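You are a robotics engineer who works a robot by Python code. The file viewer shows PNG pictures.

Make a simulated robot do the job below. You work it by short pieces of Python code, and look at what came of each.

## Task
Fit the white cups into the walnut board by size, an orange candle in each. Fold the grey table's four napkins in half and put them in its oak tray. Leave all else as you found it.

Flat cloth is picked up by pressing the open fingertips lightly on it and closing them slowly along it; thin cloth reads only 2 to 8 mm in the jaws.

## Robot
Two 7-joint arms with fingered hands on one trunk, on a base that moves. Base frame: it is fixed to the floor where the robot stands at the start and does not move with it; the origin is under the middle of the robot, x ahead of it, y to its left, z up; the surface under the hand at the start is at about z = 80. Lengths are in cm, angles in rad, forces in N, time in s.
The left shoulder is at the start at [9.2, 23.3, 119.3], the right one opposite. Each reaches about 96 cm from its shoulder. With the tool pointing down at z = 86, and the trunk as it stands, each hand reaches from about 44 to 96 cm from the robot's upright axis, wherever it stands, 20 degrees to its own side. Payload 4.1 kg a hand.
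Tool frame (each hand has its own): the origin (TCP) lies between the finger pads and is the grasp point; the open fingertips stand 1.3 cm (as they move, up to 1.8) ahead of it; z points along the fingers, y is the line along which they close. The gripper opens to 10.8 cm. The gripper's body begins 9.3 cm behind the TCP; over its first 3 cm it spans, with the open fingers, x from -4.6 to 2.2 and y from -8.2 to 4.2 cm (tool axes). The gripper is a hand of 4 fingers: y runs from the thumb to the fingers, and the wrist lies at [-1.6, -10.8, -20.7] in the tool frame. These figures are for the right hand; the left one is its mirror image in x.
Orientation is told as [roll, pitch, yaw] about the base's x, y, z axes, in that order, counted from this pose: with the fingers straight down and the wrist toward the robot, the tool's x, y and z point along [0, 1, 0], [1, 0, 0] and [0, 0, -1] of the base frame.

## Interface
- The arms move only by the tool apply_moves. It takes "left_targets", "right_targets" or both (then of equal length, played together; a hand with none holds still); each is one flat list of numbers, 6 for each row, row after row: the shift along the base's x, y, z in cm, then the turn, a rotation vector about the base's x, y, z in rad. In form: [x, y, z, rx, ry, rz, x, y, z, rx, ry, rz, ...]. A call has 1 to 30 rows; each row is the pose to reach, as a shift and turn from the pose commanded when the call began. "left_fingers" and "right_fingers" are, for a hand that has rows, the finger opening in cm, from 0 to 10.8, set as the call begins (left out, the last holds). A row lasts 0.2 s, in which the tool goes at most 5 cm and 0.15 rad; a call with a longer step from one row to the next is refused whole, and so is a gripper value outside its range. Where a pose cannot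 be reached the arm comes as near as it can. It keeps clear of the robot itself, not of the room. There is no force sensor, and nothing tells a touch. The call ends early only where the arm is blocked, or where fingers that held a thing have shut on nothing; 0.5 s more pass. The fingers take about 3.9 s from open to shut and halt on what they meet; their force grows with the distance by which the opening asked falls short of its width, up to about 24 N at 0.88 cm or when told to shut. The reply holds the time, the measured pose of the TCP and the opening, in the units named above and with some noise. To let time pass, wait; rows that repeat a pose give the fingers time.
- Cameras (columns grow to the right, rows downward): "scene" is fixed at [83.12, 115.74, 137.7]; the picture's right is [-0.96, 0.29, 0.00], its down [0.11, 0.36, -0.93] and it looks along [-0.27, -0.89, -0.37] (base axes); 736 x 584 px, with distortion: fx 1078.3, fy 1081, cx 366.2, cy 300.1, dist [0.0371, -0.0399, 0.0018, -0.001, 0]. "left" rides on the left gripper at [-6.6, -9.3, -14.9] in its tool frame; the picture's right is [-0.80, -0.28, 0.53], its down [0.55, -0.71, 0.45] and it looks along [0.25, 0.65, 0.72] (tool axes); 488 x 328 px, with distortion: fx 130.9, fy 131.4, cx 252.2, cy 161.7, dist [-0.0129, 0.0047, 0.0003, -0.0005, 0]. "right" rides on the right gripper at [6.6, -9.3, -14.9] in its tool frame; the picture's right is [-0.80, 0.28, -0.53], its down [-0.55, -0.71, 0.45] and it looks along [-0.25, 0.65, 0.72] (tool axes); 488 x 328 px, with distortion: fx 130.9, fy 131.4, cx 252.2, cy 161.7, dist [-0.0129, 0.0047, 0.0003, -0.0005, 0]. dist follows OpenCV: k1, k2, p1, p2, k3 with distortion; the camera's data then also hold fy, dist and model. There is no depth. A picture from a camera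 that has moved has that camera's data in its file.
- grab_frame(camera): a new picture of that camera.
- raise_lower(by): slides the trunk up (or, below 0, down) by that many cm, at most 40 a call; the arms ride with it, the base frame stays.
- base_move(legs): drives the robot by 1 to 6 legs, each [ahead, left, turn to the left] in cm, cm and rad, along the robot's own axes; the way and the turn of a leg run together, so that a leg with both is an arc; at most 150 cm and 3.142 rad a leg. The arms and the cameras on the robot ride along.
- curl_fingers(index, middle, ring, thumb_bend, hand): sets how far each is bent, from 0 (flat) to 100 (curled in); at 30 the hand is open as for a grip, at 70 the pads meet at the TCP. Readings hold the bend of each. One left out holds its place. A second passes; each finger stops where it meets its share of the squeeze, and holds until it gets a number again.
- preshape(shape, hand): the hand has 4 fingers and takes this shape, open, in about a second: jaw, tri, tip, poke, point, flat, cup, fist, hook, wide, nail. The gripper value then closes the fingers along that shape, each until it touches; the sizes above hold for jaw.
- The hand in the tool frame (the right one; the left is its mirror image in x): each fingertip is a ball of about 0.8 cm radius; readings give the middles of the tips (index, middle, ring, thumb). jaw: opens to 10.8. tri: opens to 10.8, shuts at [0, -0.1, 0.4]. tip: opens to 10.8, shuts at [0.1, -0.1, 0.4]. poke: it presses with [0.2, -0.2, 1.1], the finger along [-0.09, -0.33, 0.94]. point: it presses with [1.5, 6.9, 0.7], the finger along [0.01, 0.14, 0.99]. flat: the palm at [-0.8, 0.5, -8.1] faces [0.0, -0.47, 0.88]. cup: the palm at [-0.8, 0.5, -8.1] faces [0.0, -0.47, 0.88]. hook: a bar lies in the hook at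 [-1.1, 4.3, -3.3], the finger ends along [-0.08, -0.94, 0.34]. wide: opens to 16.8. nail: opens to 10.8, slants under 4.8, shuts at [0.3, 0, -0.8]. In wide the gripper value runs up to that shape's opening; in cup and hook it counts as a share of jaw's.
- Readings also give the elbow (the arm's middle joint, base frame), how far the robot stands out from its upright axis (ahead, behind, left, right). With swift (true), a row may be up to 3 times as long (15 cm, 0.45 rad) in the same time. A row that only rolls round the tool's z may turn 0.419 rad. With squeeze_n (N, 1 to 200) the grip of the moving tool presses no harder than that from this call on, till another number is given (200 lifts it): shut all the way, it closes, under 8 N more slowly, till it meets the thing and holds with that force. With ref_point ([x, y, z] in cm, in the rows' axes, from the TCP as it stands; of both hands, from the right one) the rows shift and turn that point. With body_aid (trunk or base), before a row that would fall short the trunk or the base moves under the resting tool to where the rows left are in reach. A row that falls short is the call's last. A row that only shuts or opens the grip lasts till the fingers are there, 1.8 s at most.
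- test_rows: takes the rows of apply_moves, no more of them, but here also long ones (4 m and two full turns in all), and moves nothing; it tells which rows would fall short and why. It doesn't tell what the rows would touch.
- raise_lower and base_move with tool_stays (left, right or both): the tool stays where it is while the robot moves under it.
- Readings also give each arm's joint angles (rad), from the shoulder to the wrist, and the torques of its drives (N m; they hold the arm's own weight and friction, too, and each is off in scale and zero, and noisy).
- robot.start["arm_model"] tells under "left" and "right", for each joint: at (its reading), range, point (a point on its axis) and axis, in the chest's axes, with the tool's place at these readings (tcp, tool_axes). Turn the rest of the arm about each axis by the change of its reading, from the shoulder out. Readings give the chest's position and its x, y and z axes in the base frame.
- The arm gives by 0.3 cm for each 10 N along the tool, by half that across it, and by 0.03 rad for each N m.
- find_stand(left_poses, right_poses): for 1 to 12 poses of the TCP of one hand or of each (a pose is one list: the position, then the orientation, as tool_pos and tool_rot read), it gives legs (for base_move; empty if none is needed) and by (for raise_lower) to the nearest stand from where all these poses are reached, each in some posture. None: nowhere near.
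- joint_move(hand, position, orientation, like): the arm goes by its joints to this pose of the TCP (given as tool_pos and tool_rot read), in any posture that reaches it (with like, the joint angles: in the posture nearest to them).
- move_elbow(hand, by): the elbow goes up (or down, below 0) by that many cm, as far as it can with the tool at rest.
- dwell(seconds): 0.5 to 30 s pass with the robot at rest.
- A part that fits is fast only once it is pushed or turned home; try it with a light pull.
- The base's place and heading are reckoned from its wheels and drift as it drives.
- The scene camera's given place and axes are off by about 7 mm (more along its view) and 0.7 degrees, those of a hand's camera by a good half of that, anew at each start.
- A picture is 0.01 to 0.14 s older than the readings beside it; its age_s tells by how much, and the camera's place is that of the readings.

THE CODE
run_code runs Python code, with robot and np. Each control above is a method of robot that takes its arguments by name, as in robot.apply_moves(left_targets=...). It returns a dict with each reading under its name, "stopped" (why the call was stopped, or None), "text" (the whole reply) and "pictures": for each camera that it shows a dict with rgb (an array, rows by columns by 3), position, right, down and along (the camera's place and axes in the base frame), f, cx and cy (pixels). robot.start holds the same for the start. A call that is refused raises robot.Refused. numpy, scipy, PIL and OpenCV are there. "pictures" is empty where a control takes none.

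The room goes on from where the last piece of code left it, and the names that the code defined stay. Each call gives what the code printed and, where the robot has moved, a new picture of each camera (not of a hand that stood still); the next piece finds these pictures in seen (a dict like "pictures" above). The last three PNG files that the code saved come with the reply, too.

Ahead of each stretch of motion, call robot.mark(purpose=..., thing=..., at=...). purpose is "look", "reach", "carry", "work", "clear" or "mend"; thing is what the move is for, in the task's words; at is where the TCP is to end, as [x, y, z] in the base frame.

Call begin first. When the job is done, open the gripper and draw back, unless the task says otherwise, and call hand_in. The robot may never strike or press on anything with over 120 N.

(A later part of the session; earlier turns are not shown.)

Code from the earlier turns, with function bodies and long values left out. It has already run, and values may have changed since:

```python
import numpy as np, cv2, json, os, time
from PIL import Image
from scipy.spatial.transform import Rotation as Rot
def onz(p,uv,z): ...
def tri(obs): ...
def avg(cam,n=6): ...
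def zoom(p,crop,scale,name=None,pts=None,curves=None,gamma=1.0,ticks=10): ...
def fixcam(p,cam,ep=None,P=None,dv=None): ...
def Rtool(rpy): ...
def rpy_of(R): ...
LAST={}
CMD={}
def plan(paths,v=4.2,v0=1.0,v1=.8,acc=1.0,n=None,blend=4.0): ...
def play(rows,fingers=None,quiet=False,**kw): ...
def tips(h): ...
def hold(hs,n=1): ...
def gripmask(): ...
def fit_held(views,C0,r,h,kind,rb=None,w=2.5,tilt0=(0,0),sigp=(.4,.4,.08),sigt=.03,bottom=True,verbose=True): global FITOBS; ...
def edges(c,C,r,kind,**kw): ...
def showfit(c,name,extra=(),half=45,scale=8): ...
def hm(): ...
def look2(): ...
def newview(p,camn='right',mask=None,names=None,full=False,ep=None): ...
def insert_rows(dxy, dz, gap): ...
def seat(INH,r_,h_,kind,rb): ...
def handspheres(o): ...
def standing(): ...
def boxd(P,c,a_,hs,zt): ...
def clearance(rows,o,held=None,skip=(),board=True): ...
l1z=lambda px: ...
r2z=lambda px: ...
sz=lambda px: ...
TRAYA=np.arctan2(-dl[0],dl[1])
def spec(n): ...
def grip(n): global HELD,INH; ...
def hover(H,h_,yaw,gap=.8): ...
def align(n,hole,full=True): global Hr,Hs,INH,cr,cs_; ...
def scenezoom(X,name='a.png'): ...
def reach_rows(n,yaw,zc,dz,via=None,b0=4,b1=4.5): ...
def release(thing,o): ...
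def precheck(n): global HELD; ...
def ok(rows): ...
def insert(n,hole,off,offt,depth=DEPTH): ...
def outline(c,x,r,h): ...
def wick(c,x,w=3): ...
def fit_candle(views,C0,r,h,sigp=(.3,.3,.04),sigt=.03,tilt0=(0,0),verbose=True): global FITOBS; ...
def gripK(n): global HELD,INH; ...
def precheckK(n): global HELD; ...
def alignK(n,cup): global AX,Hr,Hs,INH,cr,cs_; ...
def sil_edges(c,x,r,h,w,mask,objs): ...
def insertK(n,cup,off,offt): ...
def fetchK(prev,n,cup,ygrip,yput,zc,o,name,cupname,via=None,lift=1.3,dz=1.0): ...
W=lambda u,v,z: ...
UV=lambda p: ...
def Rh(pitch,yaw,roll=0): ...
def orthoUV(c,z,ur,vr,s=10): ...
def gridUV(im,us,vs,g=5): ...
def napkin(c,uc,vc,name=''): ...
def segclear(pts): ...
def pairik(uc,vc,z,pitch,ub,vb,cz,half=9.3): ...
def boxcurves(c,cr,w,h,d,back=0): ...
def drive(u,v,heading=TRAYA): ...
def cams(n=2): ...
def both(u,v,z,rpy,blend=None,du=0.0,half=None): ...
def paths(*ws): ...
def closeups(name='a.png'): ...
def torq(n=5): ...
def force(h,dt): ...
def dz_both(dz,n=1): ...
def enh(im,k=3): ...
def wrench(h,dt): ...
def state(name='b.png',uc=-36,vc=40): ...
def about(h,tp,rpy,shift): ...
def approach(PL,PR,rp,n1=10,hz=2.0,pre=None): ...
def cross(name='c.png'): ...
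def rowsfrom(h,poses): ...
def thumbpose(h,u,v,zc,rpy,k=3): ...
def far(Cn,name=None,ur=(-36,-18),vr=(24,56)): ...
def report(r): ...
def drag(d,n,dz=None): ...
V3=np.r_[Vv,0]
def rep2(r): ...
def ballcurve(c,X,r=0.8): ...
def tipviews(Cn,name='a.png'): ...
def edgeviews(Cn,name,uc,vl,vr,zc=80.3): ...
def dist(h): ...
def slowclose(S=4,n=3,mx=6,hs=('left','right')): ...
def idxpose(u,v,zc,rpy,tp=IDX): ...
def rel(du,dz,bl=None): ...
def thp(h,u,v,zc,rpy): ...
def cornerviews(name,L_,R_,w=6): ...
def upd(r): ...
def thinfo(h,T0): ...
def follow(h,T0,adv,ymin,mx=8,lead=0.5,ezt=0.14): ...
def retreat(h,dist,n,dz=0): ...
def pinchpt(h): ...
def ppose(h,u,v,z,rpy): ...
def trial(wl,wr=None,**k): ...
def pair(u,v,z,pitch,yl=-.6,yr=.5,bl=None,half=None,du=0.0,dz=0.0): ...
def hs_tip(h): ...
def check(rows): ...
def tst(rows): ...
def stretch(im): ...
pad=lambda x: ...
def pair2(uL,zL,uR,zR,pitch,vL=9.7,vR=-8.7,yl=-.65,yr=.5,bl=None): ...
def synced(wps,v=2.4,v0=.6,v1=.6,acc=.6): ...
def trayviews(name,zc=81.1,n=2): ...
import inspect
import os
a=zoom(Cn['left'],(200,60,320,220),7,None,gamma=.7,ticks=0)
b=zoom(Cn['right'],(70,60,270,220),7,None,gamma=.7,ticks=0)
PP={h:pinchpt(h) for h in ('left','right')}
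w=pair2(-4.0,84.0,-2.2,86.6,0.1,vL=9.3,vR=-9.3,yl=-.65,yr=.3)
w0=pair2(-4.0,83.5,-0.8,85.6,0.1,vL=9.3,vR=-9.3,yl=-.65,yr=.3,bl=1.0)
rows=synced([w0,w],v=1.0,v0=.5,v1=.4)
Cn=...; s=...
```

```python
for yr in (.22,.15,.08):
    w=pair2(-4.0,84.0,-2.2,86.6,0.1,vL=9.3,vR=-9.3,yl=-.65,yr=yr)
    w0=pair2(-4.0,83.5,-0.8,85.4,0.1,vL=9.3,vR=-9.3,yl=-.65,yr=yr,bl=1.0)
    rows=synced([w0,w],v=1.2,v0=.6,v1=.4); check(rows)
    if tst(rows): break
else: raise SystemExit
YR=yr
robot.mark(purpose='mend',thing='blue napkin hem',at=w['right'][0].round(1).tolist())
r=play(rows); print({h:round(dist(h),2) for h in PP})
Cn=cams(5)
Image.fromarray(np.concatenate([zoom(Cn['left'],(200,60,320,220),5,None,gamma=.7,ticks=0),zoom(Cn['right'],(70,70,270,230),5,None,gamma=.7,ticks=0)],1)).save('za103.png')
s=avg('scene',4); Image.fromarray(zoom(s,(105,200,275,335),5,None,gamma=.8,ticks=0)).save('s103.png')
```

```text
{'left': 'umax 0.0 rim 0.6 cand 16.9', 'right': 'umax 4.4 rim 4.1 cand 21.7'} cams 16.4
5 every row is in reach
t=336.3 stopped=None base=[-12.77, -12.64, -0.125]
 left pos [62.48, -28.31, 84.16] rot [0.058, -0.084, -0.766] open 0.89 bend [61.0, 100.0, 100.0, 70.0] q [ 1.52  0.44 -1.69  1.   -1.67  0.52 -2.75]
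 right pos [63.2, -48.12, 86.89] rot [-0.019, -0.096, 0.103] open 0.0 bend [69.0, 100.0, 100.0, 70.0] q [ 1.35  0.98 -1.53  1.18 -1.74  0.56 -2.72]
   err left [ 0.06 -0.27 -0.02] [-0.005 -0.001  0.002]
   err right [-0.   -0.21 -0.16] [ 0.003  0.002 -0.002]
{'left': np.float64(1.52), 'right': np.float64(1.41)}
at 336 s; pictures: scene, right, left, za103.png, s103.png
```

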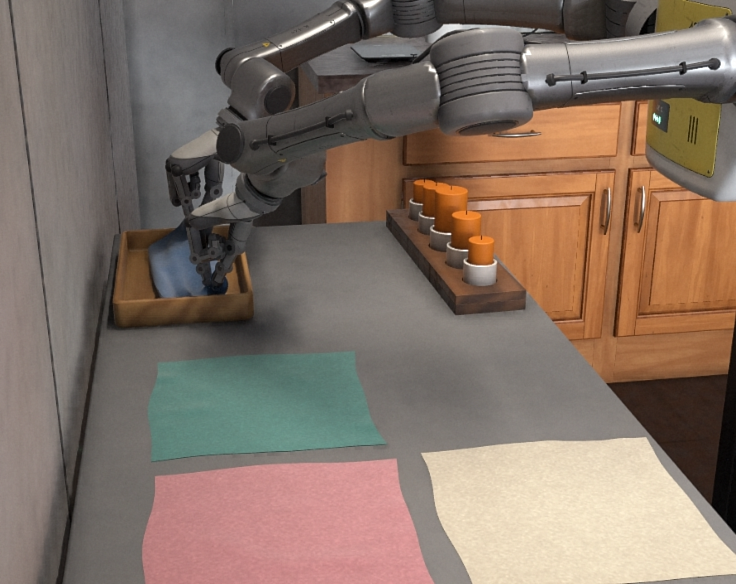

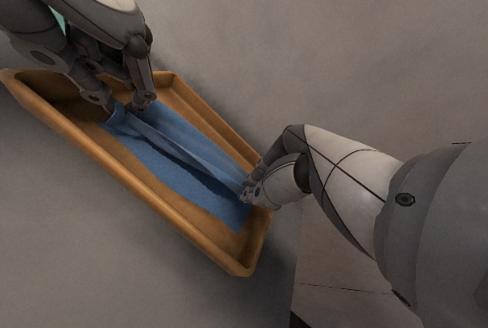

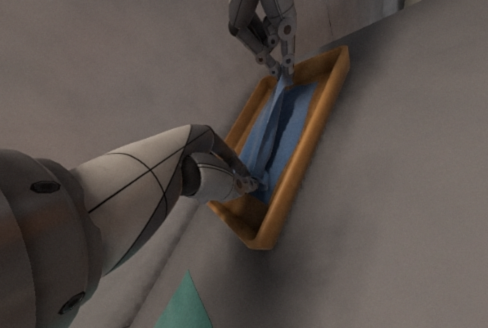

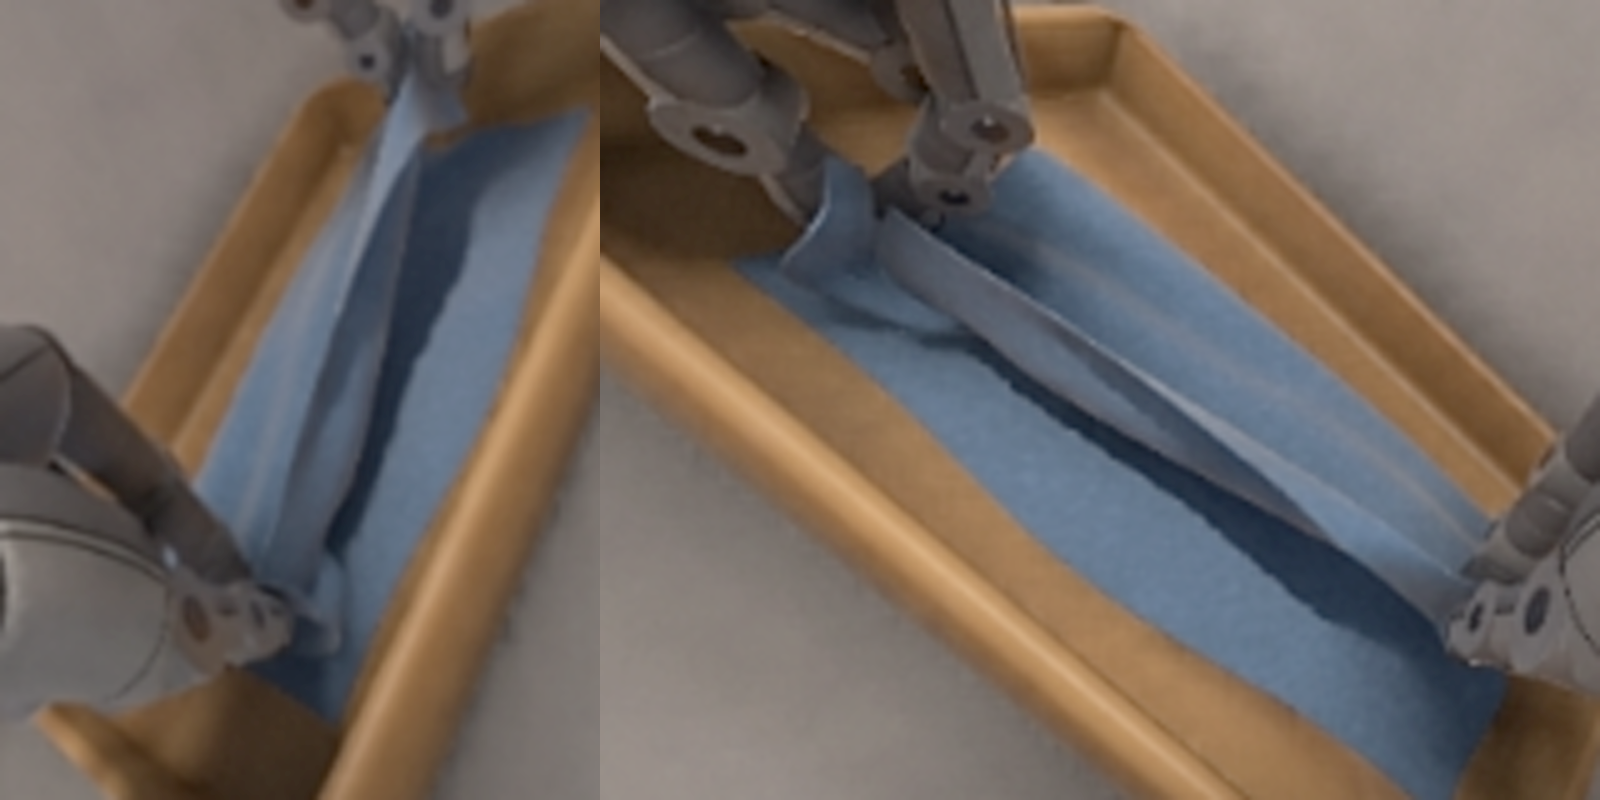

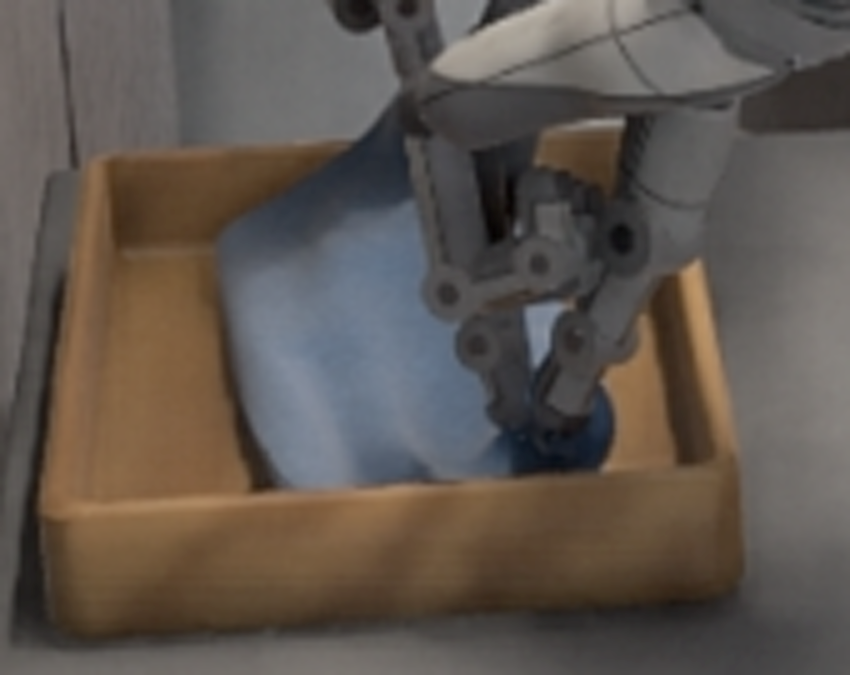

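```python
w=pair2(-3.7,82.7,-1.0,82.9,0.1,vL=9.3,vR=-9.3,yl=-.65,yr=.15)
w0=pair2(-4.0,83.3,-2.0,84.2,0.1,vL=9.3,vR=-9.3,yl=-.65,yr=.18,bl=1.0)
rows=synced([w0,w],v=1.1,v0=.5,v1=.3); check(rows)
assert tst(rows)
robot.mark(purpose='carry',thing='blue napkin',at=w['right'][0].round(1).tolist())
r=play(rows)
robot.mark(purpose='clear',thing='blue napkin',at=(w['right'][0]+[0,0,9]).round(1).tolist())
r=play(hold(['left','right'],3),{'left':2.6,'right':2.8},quiet=True); rep2(r)
Cn=cams(3)
Image.fromarray(np.concatenate([zoom(Cn['left'],(200,60,320,220),5,None,gamma=.7,ticks=0),zoom(Cn['right'],(70,70,270,230),5,None,gamma=.7,ticks=0)],1)).save('za104.png')
s=avg('scene',4); Image.fromarray(zoom(s,(105,200,275,335),5,None,gamma=.8,ticks=0)).save('s104.png')
```

```text
{'left': 'umax 0.3 rim 0.9 cand 17.3', 'right': 'umax 3.7 rim 3.6 cand 20.7'} cams 15.8
5 every row is in reach
t=337.8 stopped=None base=[-12.77, -12.64, -0.125]
 left pos [62.78, -28.28, 82.86] rot [0.061, -0.084, -0.768] open 0.89 bend [61.0, 100.0, 100.0, 70.0] q [ 1.5   0.42 -1.69  0.97 -1.67  0.5  -2.78]
 right pos [64.42, -48.27, 83.28] rot [-0.01, -0.096, 0.04] open 0.0 bend [70.0, 100.0, 100.0, 70.0] q [ 1.32  0.91 -1.55  1.1  -1.79  0.54 -2.64]
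   err left [ 0.06 -0.2  -0.02] [-0.003 -0.003  0.   ]
   err right [ 0.04 -0.19 -0.07] [0.005 0.003 0.005]
t 340.0 None
   left ez 0.06 open 2.49 idx [-0.03, 2.03, 0.52] th [0.15, -2.14, 0.3] z 82.59 82.47 d 4.18 F [ -9.4  15.4 -15.6]
   right ez 0.01 open 3.07 idx [-0.02, 2.17, 0.39] th [-0.02, -2.3, 0.3] z 83.18 82.84 d 4.47 F [ 3.9  0.8 -9. ]
at 340 s; pictures: scene, right, left, za104.png, s104.png
```

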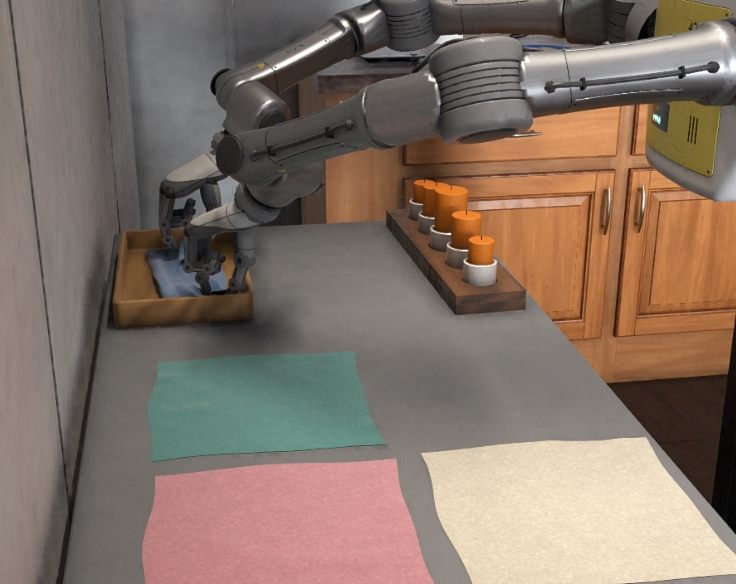

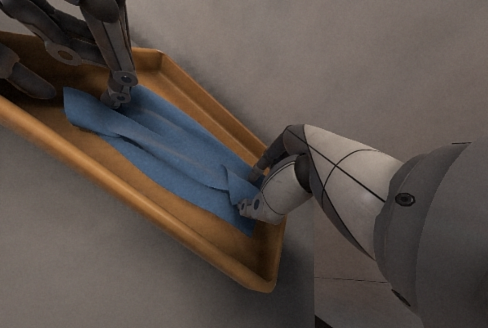

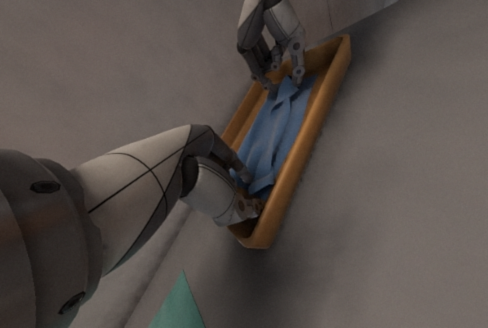

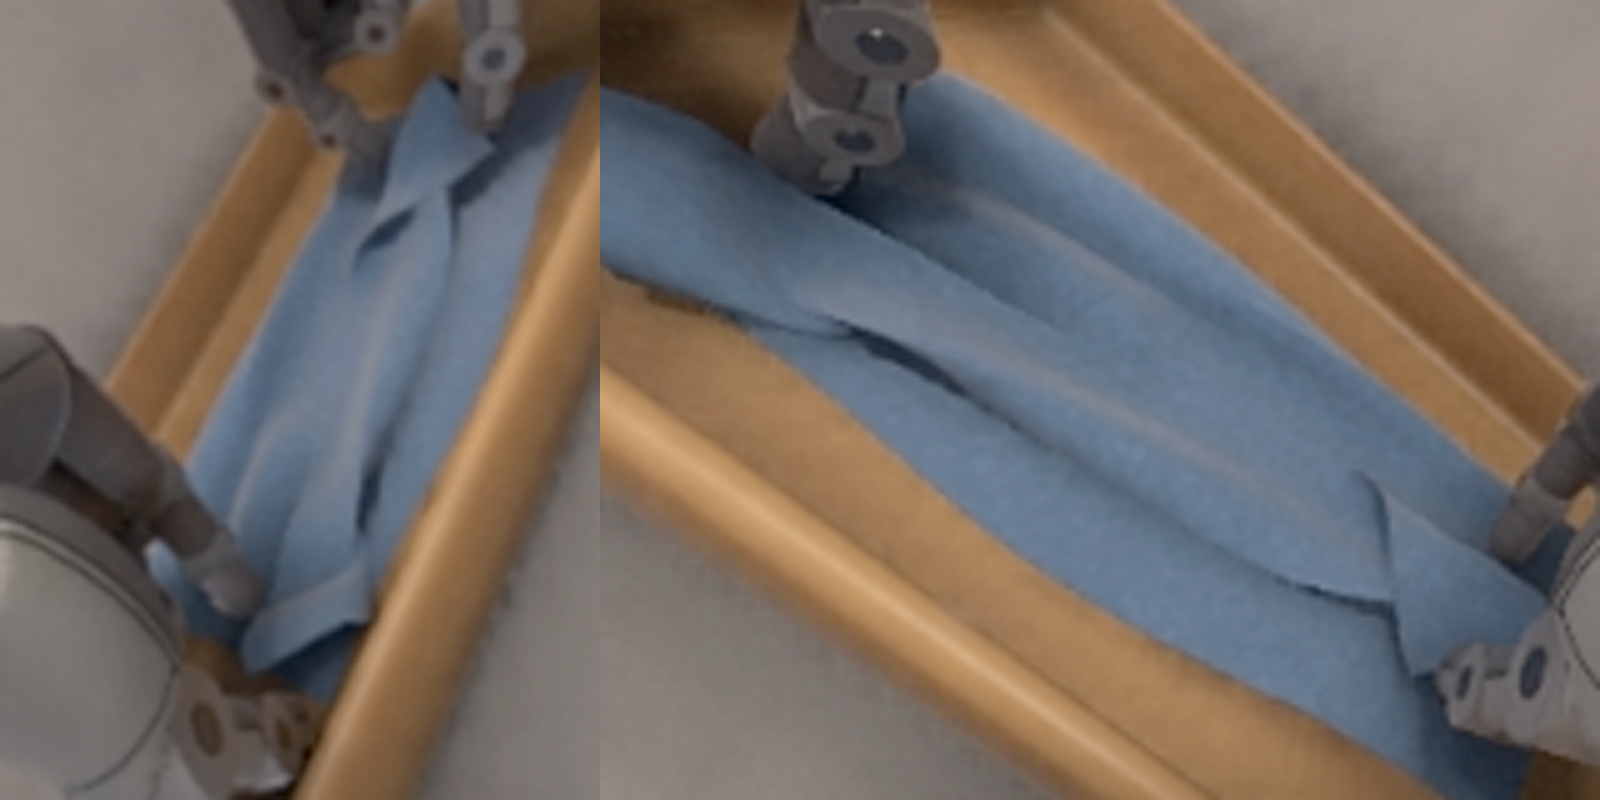

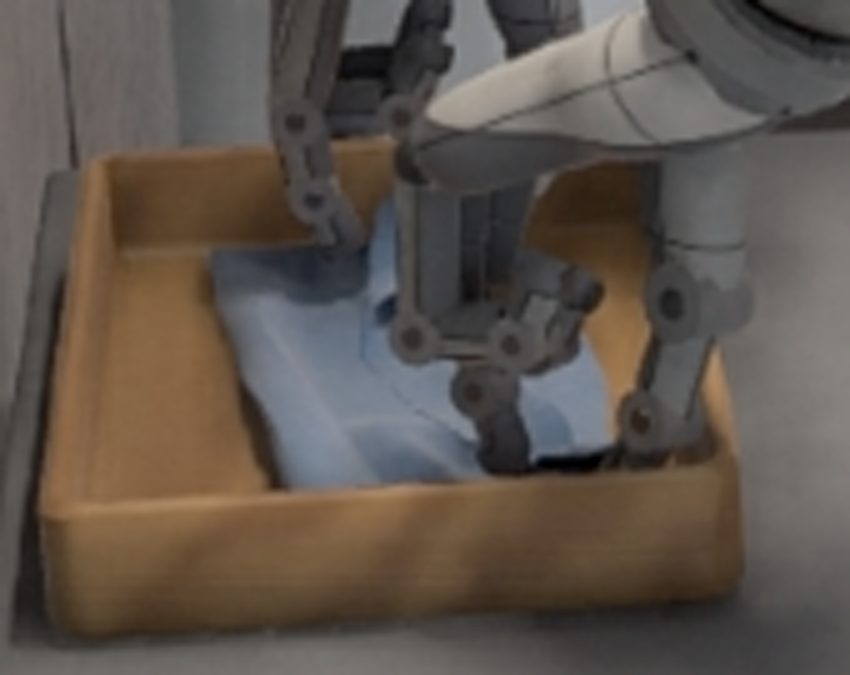

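```python
Cn=cams(6); Cn['scene']=fixcam(avg('scene',6),'scene')
def enh(im):
    lab=cv2.cvtColor(im.astype(np.uint8),cv2.COLOR_RGB2LAB); lab[...,0]=cv2.createCLAHE(3.0,(4,4)).apply(lab[...,0]); return cv2.cvtColor(lab,cv2.COLOR_LAB2RGB)
ims=[]
for k in ('left','right'):
    im,us,vs=orthoUV(Cn[k],81.7,(-9,9),(-16,16),40); ims.append(gridUV(enh(im),us,vs,g=2))
Image.fromarray(np.concatenate(ims,0)).save('o105.png')
Image.fromarray(enh(zoom(Cn['scene'],(135,225,255,305),11,None,gamma=.8,ticks=0))).save('s105.png')
a=zoom(Cn['left'],(240,60,320,140),11,None,gamma=.7,ticks=10); b=zoom(Cn['right'],(195,145,275,225),11,None,gamma=.7,ticks=10)
Image.fromarray(np.concatenate([a,b],1)).save('z105.png')
```

```text
at 340 s; pictures: o105.png, s105.png, z105.png
```

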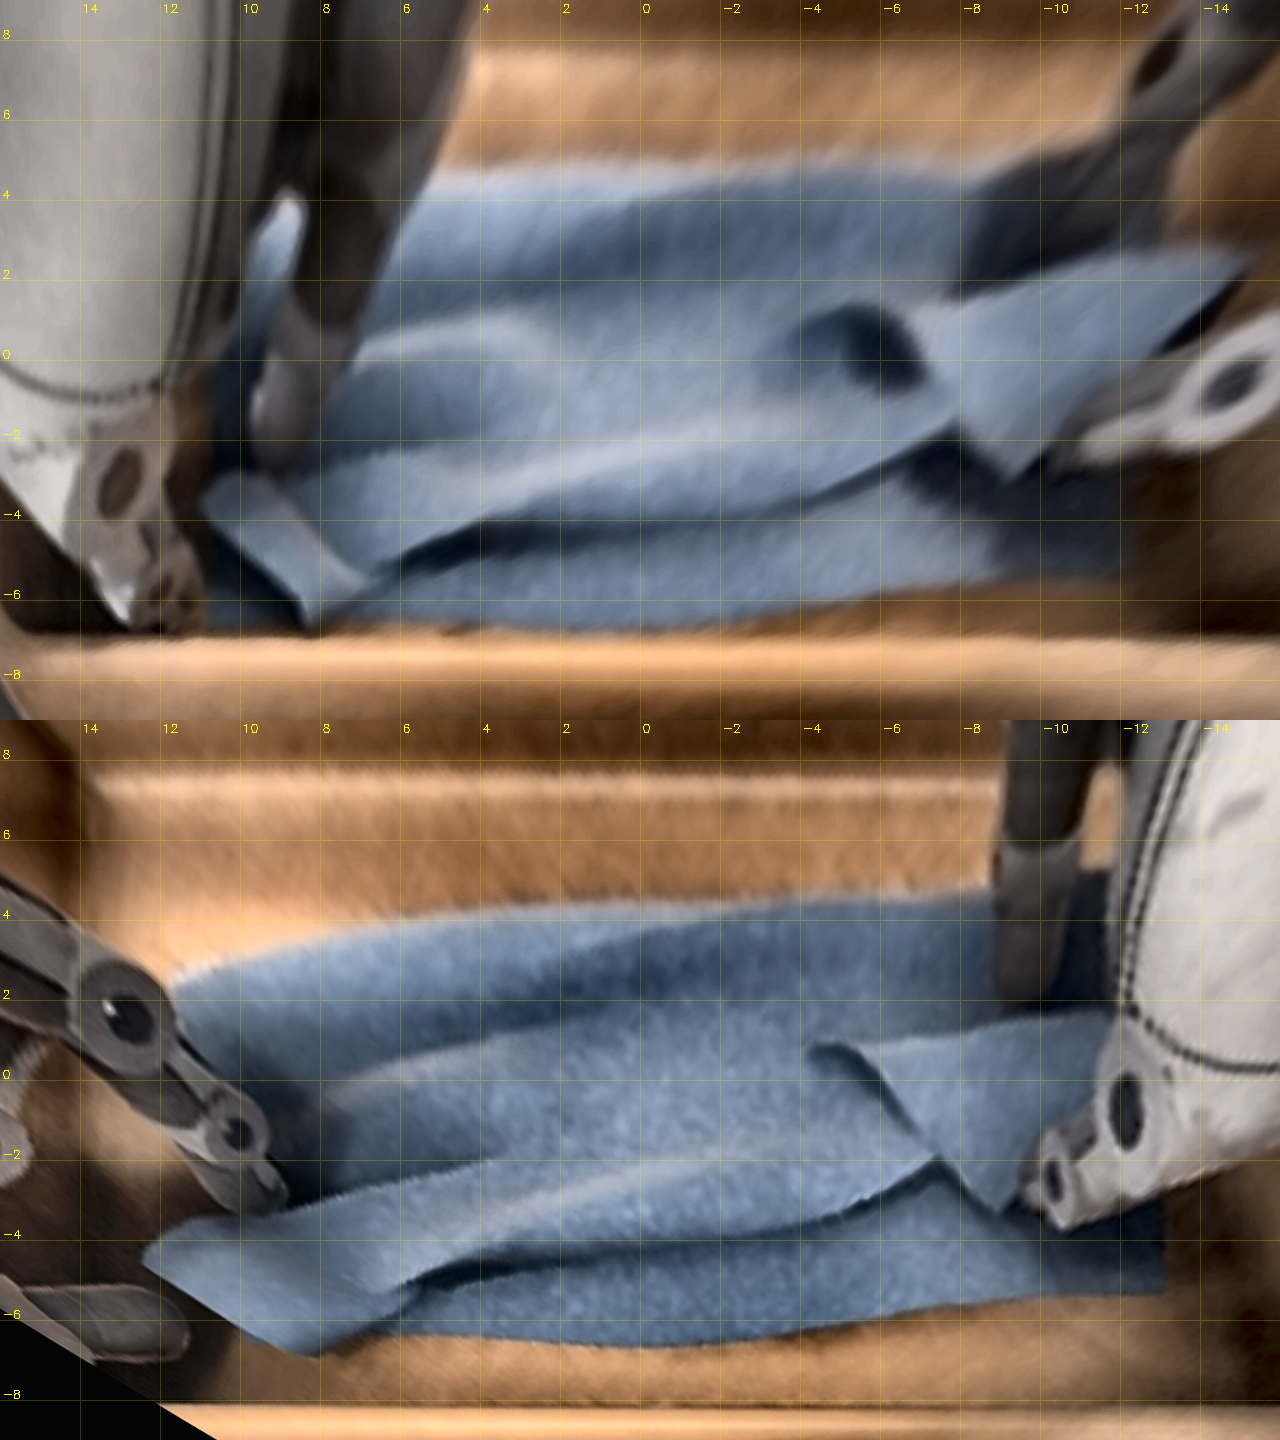

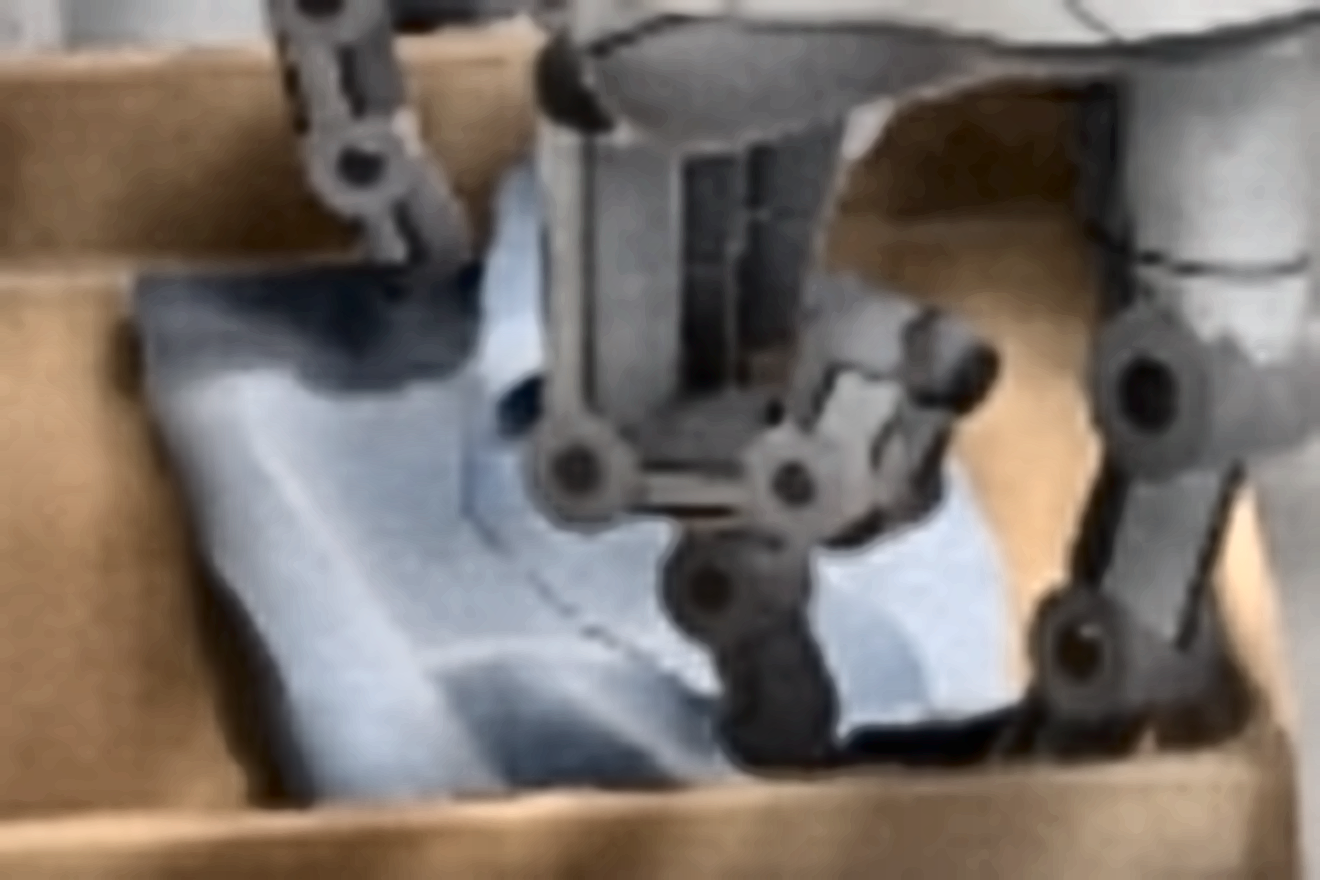

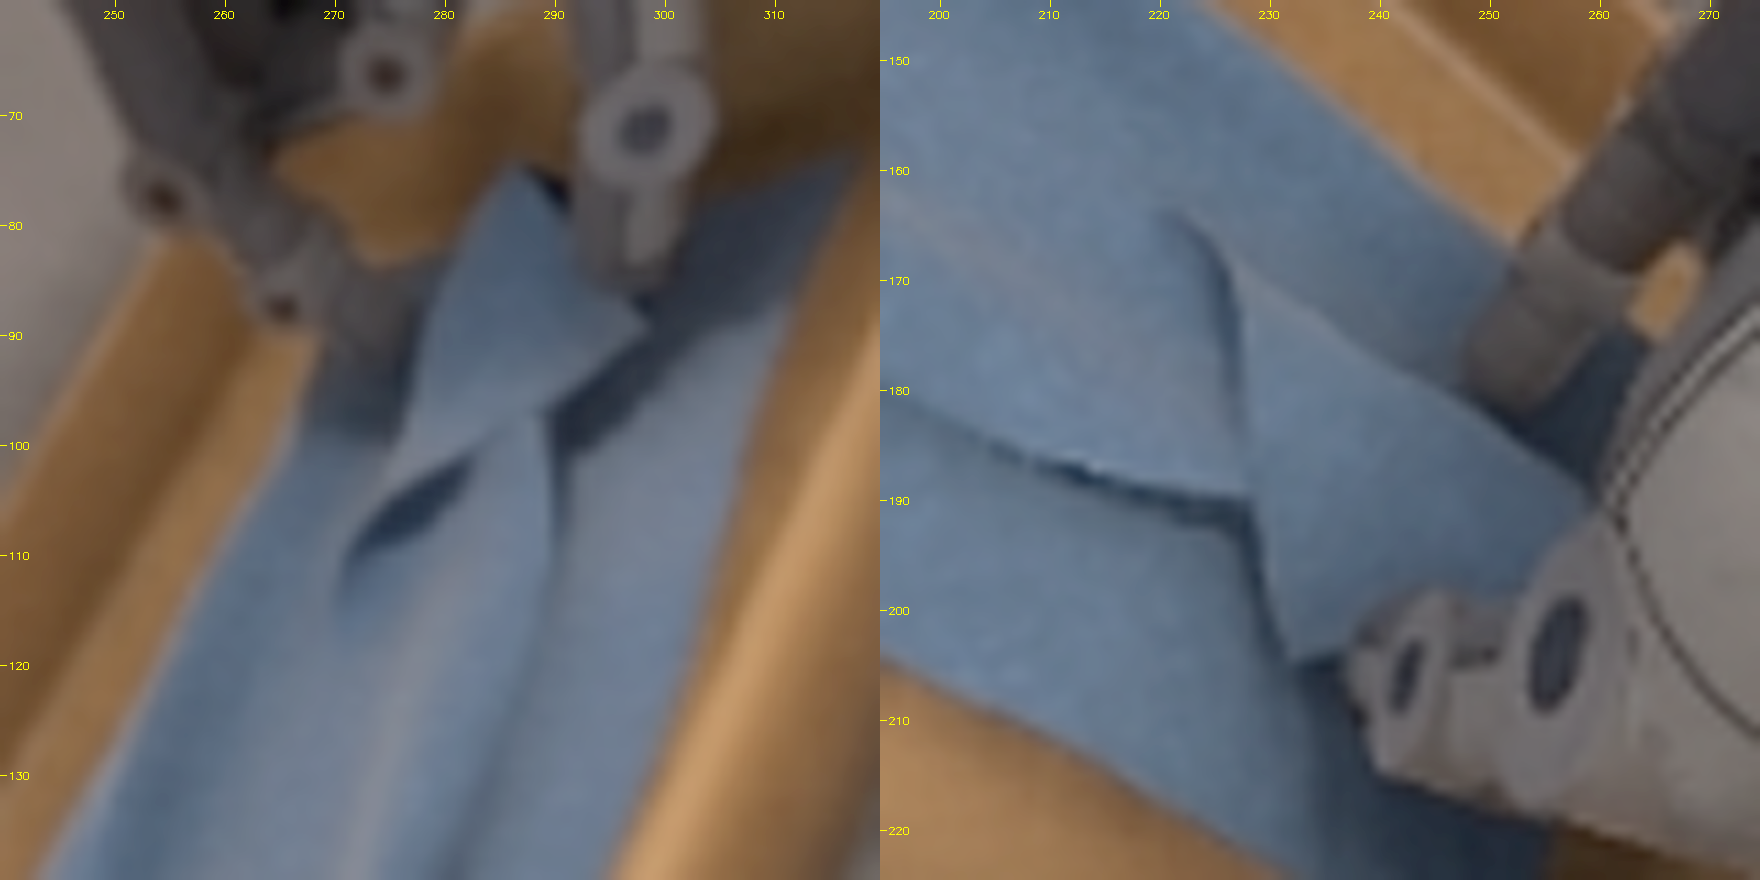

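```python
def tuv(pl,pr):
    p=tri([(Cn['left'],pl),(Cn['right'],pr)]) if 'obs' in inspect.signature(tri).parameters or len(inspect.signature(tri).parameters)==1 else tri(Cn['left'],pl,Cn['right'],pr)
    return p
try:
    print(tuv((298.2,88.7),(231.7,204.5)))
except Exception as e: print(e)
a=zoom(Cn['left'],(225,150,305,230),11,None,gamma=.7,ticks=10); b=zoom(Cn['right'],(40,70,120,150),11,None,gamma=.7,ticks=10)
Image.fromarray(np.concatenate([a,b],1)).save('z106.png')
for h in ('left','right'): print(h,[ (UV(t[:2]).round(1),t[2].round(2)) for t in tips(h)[[0,3]]])
```

```text
(array([ 61.65451753, -47.0305146 ,  82.21583036]), [array([ 0.7, -0.1]), array([ 0.3, -0.9])])
left [(array([-3.,  9.]), np.float64(82.59)), (array([-6.2, 11.6]), np.float64(82.47))]
right [(array([ 1.5, -9.2]), np.float64(83.18)), (array([-2.9, -9.9]), np.float64(82.84))]
at 340 s; pictures: z106.png
```

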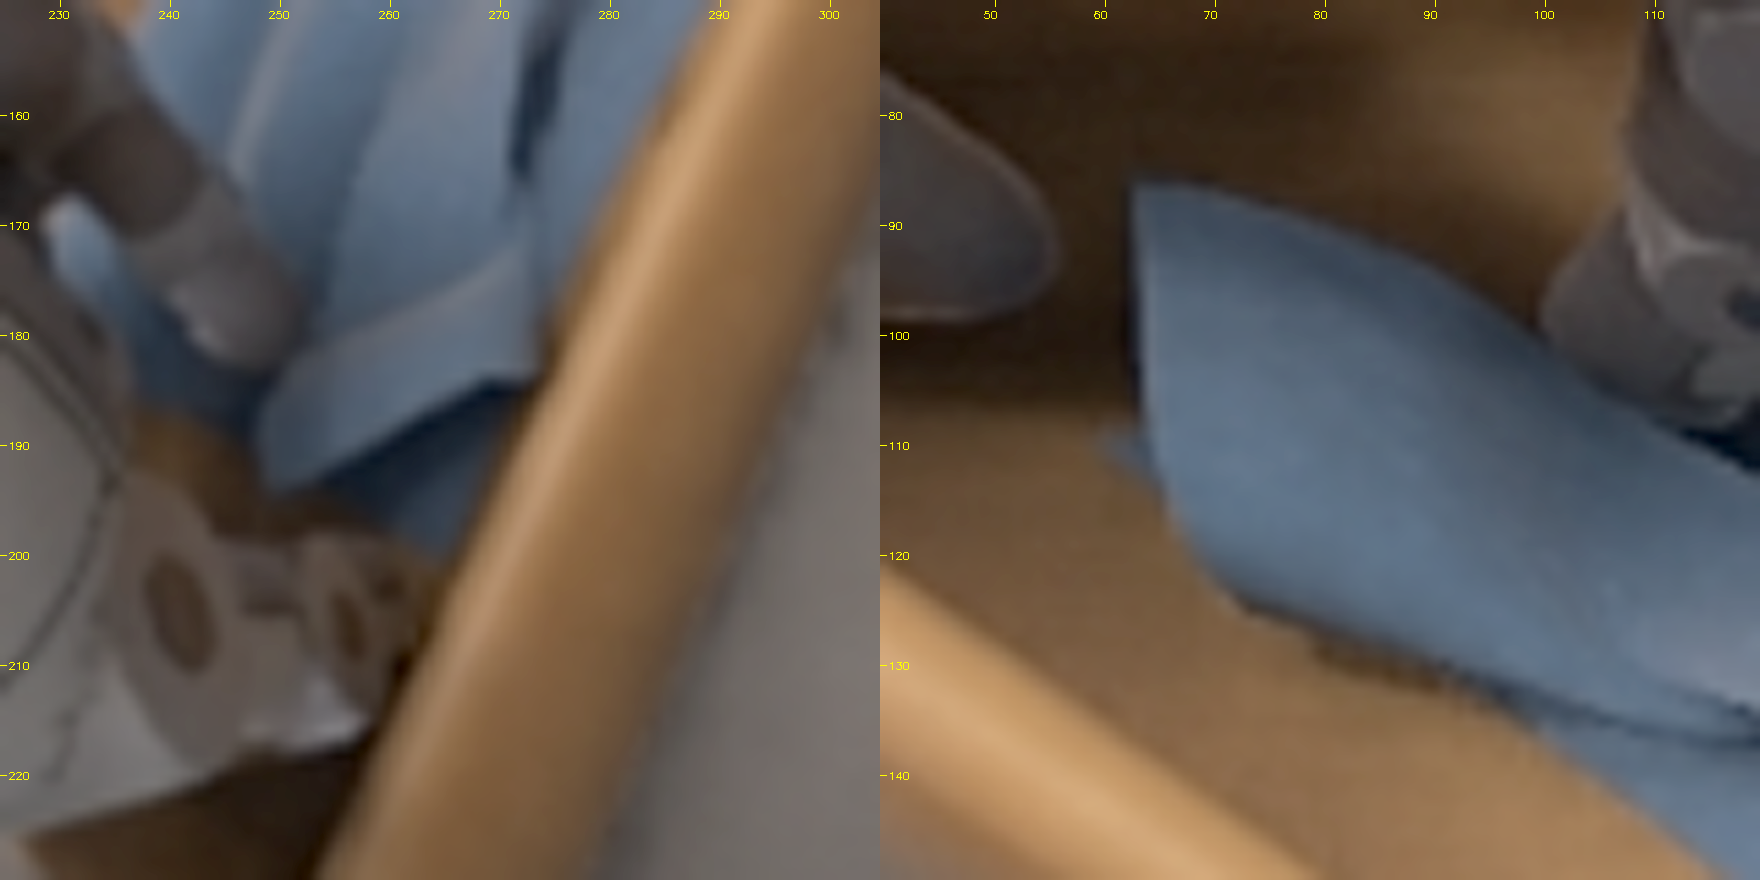

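```python
def T3(pl,pr,nm=''):
    X,e=tri([(Cn['left'],np.array(pl)),(Cn['right'],np.array(pr))]); print(nm,UV(X[:2]).round(2),X[2].round(2),e); return X
T3((298.2,88.7),(231.7,204.5),'R tip')
T3((248.8,194.2),(62.5,86),'L tip')
T3((273,184.5),(72,124),'L front')
T3((270.5,113),(220,163.5),'cone start')
T3((264,201),(59,109),'bottom L corner')
X,e=tri([(Cn['left'],np.array((286.5,74.5))),(Cn['scene'],np.array((135+525/11,225+160/11)))]); print('crest end',UV(X[:2]).round(2),X[2].round(2),e)
# hem edge from scene
for px in [(465,380),(465,510),(530,590),(600,635),(700,700)]:
    X=onz(Cn['scene'],np.array([135+px[0]/11,225+px[1]/11]),81.6); X=np.ravel(X); print(px,UV(X[:2]).round(1))
Image.fromarray(np.concatenate([enh(zoom(Cn['right'],(40,40,290,250),5,None,gamma=.7,ticks=20))],1)).save('z107.png')
```

```text
R tip [-3.5  -8.74] 82.22 [array([ 0.7, -0.1]), array([ 0.3, -0.9])]
L tip [-5.18 10.97] 83.23 [array([1. , 0.2]), array([ 0.7, -1.3])]
L front [-6.74  8.39] 81.57 [array([0.8, 0.1]), array([ 0.7, -1. ])]
cone start [ 0.65 -4.17] 81.86 [array([0.3, 0. ]), array([ 0.2, -0.4])]
bottom L corner [-6.08 10.86] 80.9 [array([0.9, 0.2]), array([ 0.8, -1.1])]
crest end [ -0.19 -11.82] 83.41 [array([0.4, 0.8]), array([-0.3, -0.9])]
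(465, 380) [ 0.8 -7. ]
(465, 510) [ 0.8 -1.6]
(530, 590) [-0.   1.7]
(600, 635) [-1.   3.6]
(700, 700) [-2.2  6.2]
at 340 s; pictures: z107.png
```

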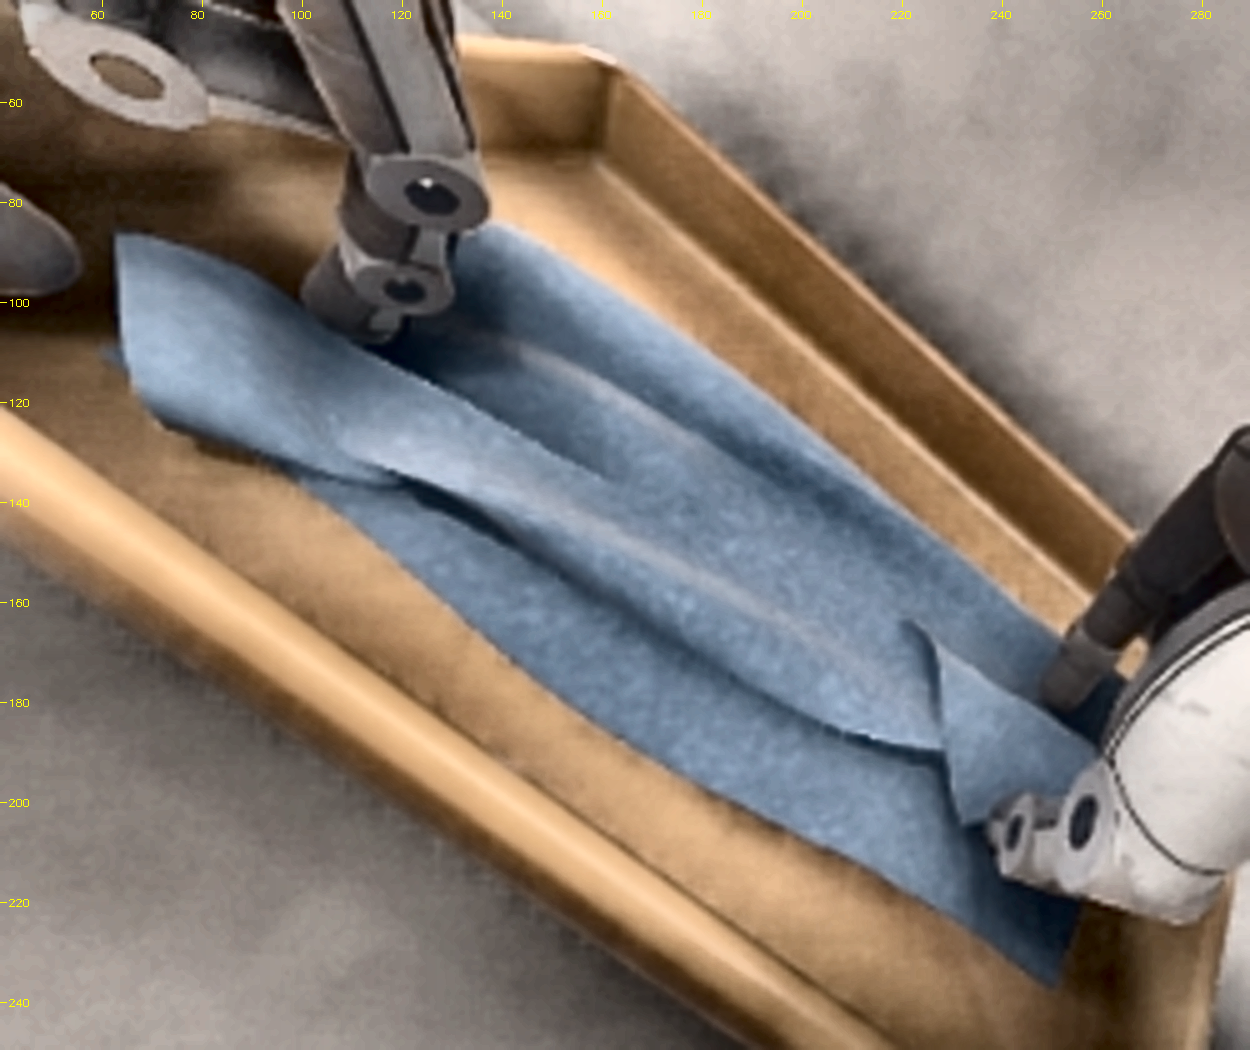

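```python
def qp(yaw,pitch): return rpy_of(Rot.from_rotvec(-V3*pitch).as_matrix()@Rtool([0,0,TRAYA+yaw]))
qR=qp(0.05,0.2); qL=qp(-.65,0.1)
pR=thumbpose('right',-4.9,-8.8,82.05,qR)
pR1=CMD['right'][0]+[0,0,1.5]; pR2=pR+[0,0,1.6]
pL=W(-4.75,9.95,82.65)-Rtool(qL)@np.array([0,-0.05,.4])
rows=plan({'right':[(pR1,qp(.12,.12),.7),(pR2,qR,.7),(pR,qR)],'left':[(pL,qL)]},v=1.2,v0=.6,v1=.4); check(rows); tst(rows)
print(UV((pR+Rtool(qR)@np.array(LAST['right_fingertips'][0]))[:2]),(pR+Rtool(qR)@np.array(LAST['right_fingertips'][0]))[2]); print(pL-CMD['left'][0])
check({'right':rows['right'][-1:]})
```

```text
{'right': 'umax 3.6 rim 1.4 cand 16.2', 'left': 'umax 0.3 rim 0.9 cand 17.3'} cams 13.1
6 every row is in reach
[-0.50669714 -8.57659311] 82.84873608300663
[-0.15506829 -0.27918878  0.17377545]
{'right': 'umax 1.0 rim 1.4 cand 16.2'} cams 0.0
at 340 s; pictures: scene
```

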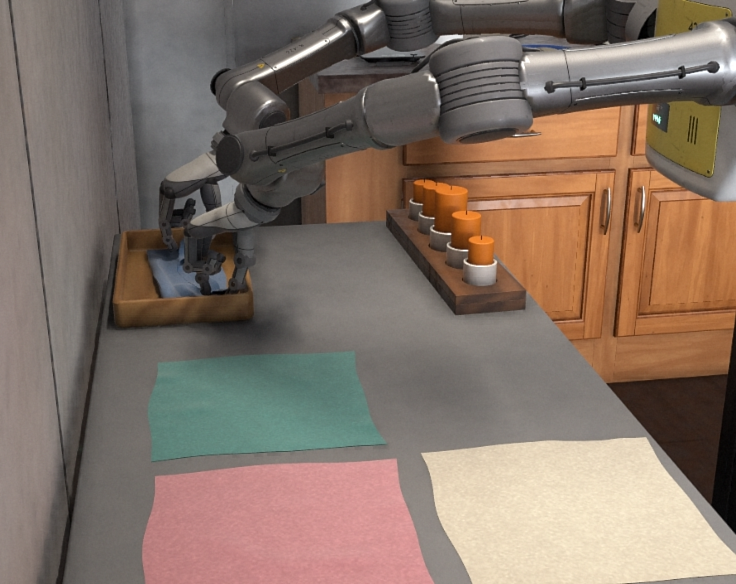

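```python
pL=W(-4.65,9.9,82.7)-Rtool(qL)@np.array([0,-0.05,.4])
rows=plan({'right':[(pR1,qp(.12,.12),.7),(pR2,qR,.7),(pR,qR)],'left':[(pL,qL)]},v=1.2,v0=.6,v1=.4)
robot.mark(purpose='mend',thing='blue napkin corners',at=pR.round(1).tolist())
r=play(rows)
def tp():
    for h in ('left','right'): print(h,'idx/th',[ (UV(t[:2]).round(1).tolist(),float(t[2].round(2))) for t in tips(h)[[0,3]]],'d %.2f'%dist(h))
tp()
Cn=cams(4); tipviews(Cn,'a108.png')
```

```text
t=341.7 stopped=None base=[-12.77, -12.64, -0.125]
 right pos [62.4, -47.1, 82.77] rot [-0.005, -0.197, -0.066] open 3.07 bend [59.0, 93.0, 95.0, 58.0] q [ 1.32  0.96 -1.53  1.33 -2.28  0.61 -2.07]
 left pos [62.64, -28.4, 83.09] rot [0.061, -0.084, -0.766] open 2.48 bend [59.0, 93.0, 95.0, 60.0] q [ 1.51  0.42 -1.7   0.98 -1.67  0.51 -2.76]
   err right [-0.05 -0.05 -0.03] [ 0.005  0.002 -0.   ]
   err left [-0.02  0.02 -0.01] [-0.003 -0.003  0.002]
left idx/th [([-3.0, 8.6], 82.74), ([-6.2, 11.3], 82.62)] d 4.18
right idx/th [([-0.5, -8.6], 82.81), ([-4.9, -8.8], 82.03)] d 4.47
at 342 s; pictures: scene, right, left, a108.png
```

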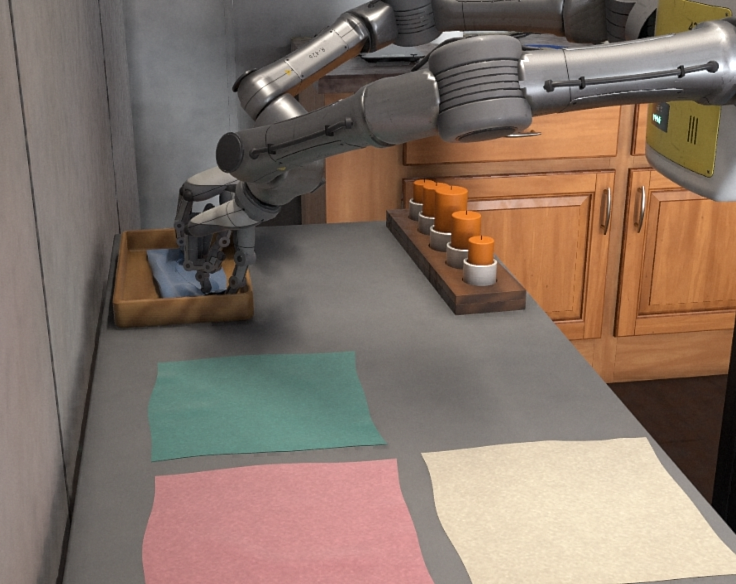

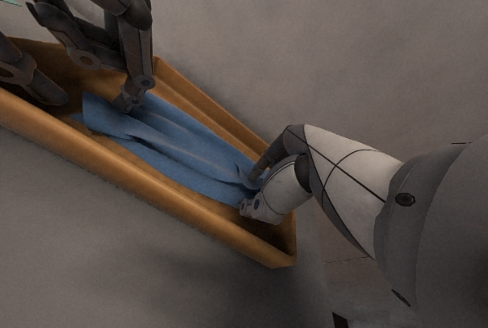

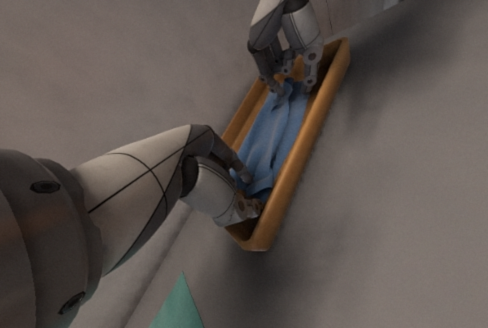

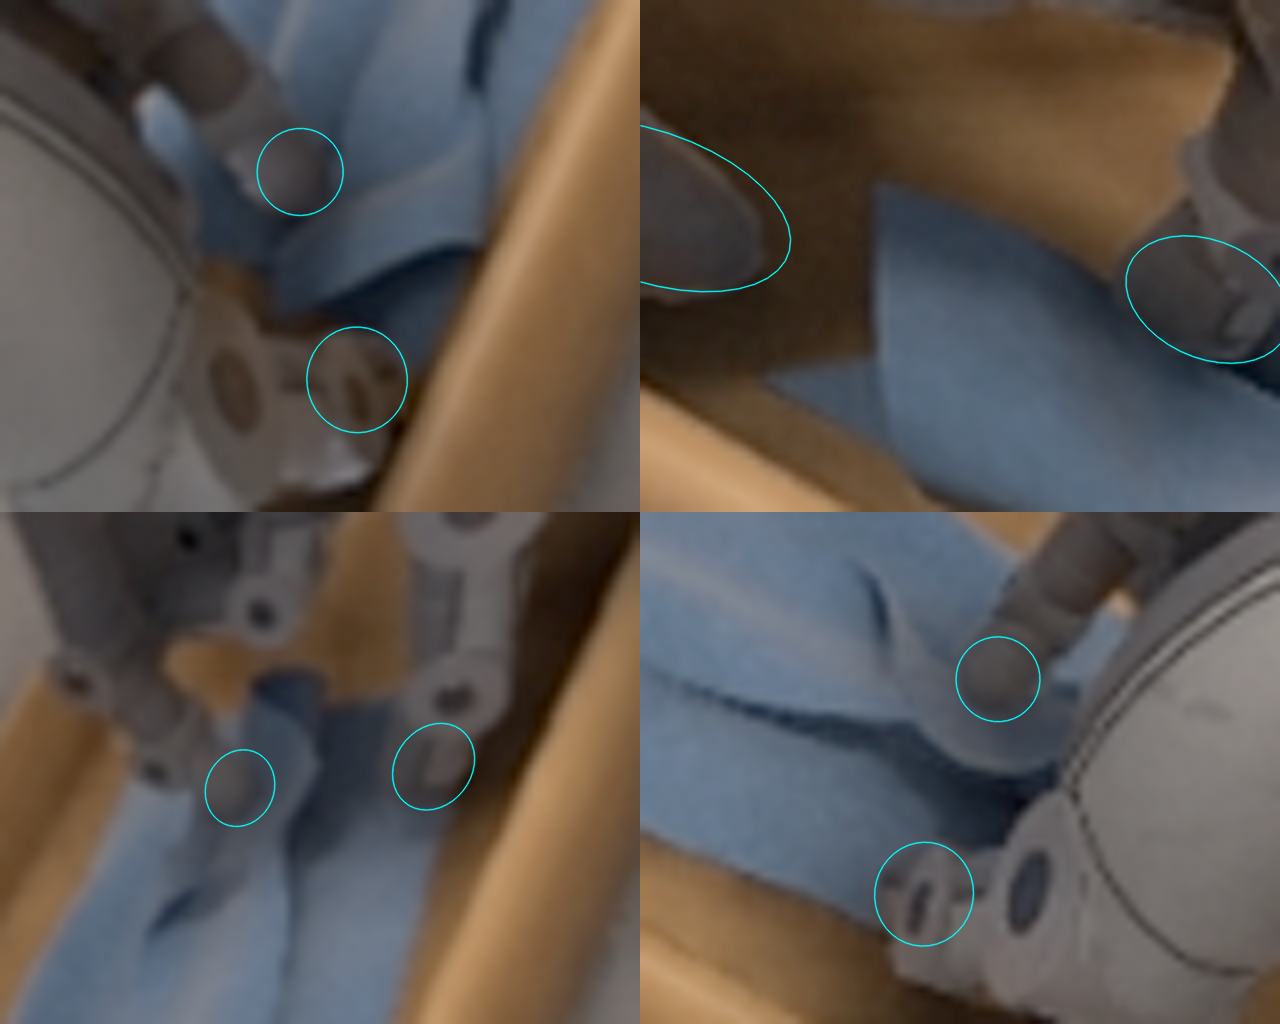

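```python
Cn=cams(8)
a=enh(zoom(Cn['left'],(260,68,320,128),14,None,gamma=.7,ticks=10)); b=enh(zoom(Cn['right'],(220,150,280,210),14,None,gamma=.7,ticks=10))
Image.fromarray(np.concatenate([a,b],1)).save('z109.png')
```

```text
at 342 s; pictures: z109.png
```

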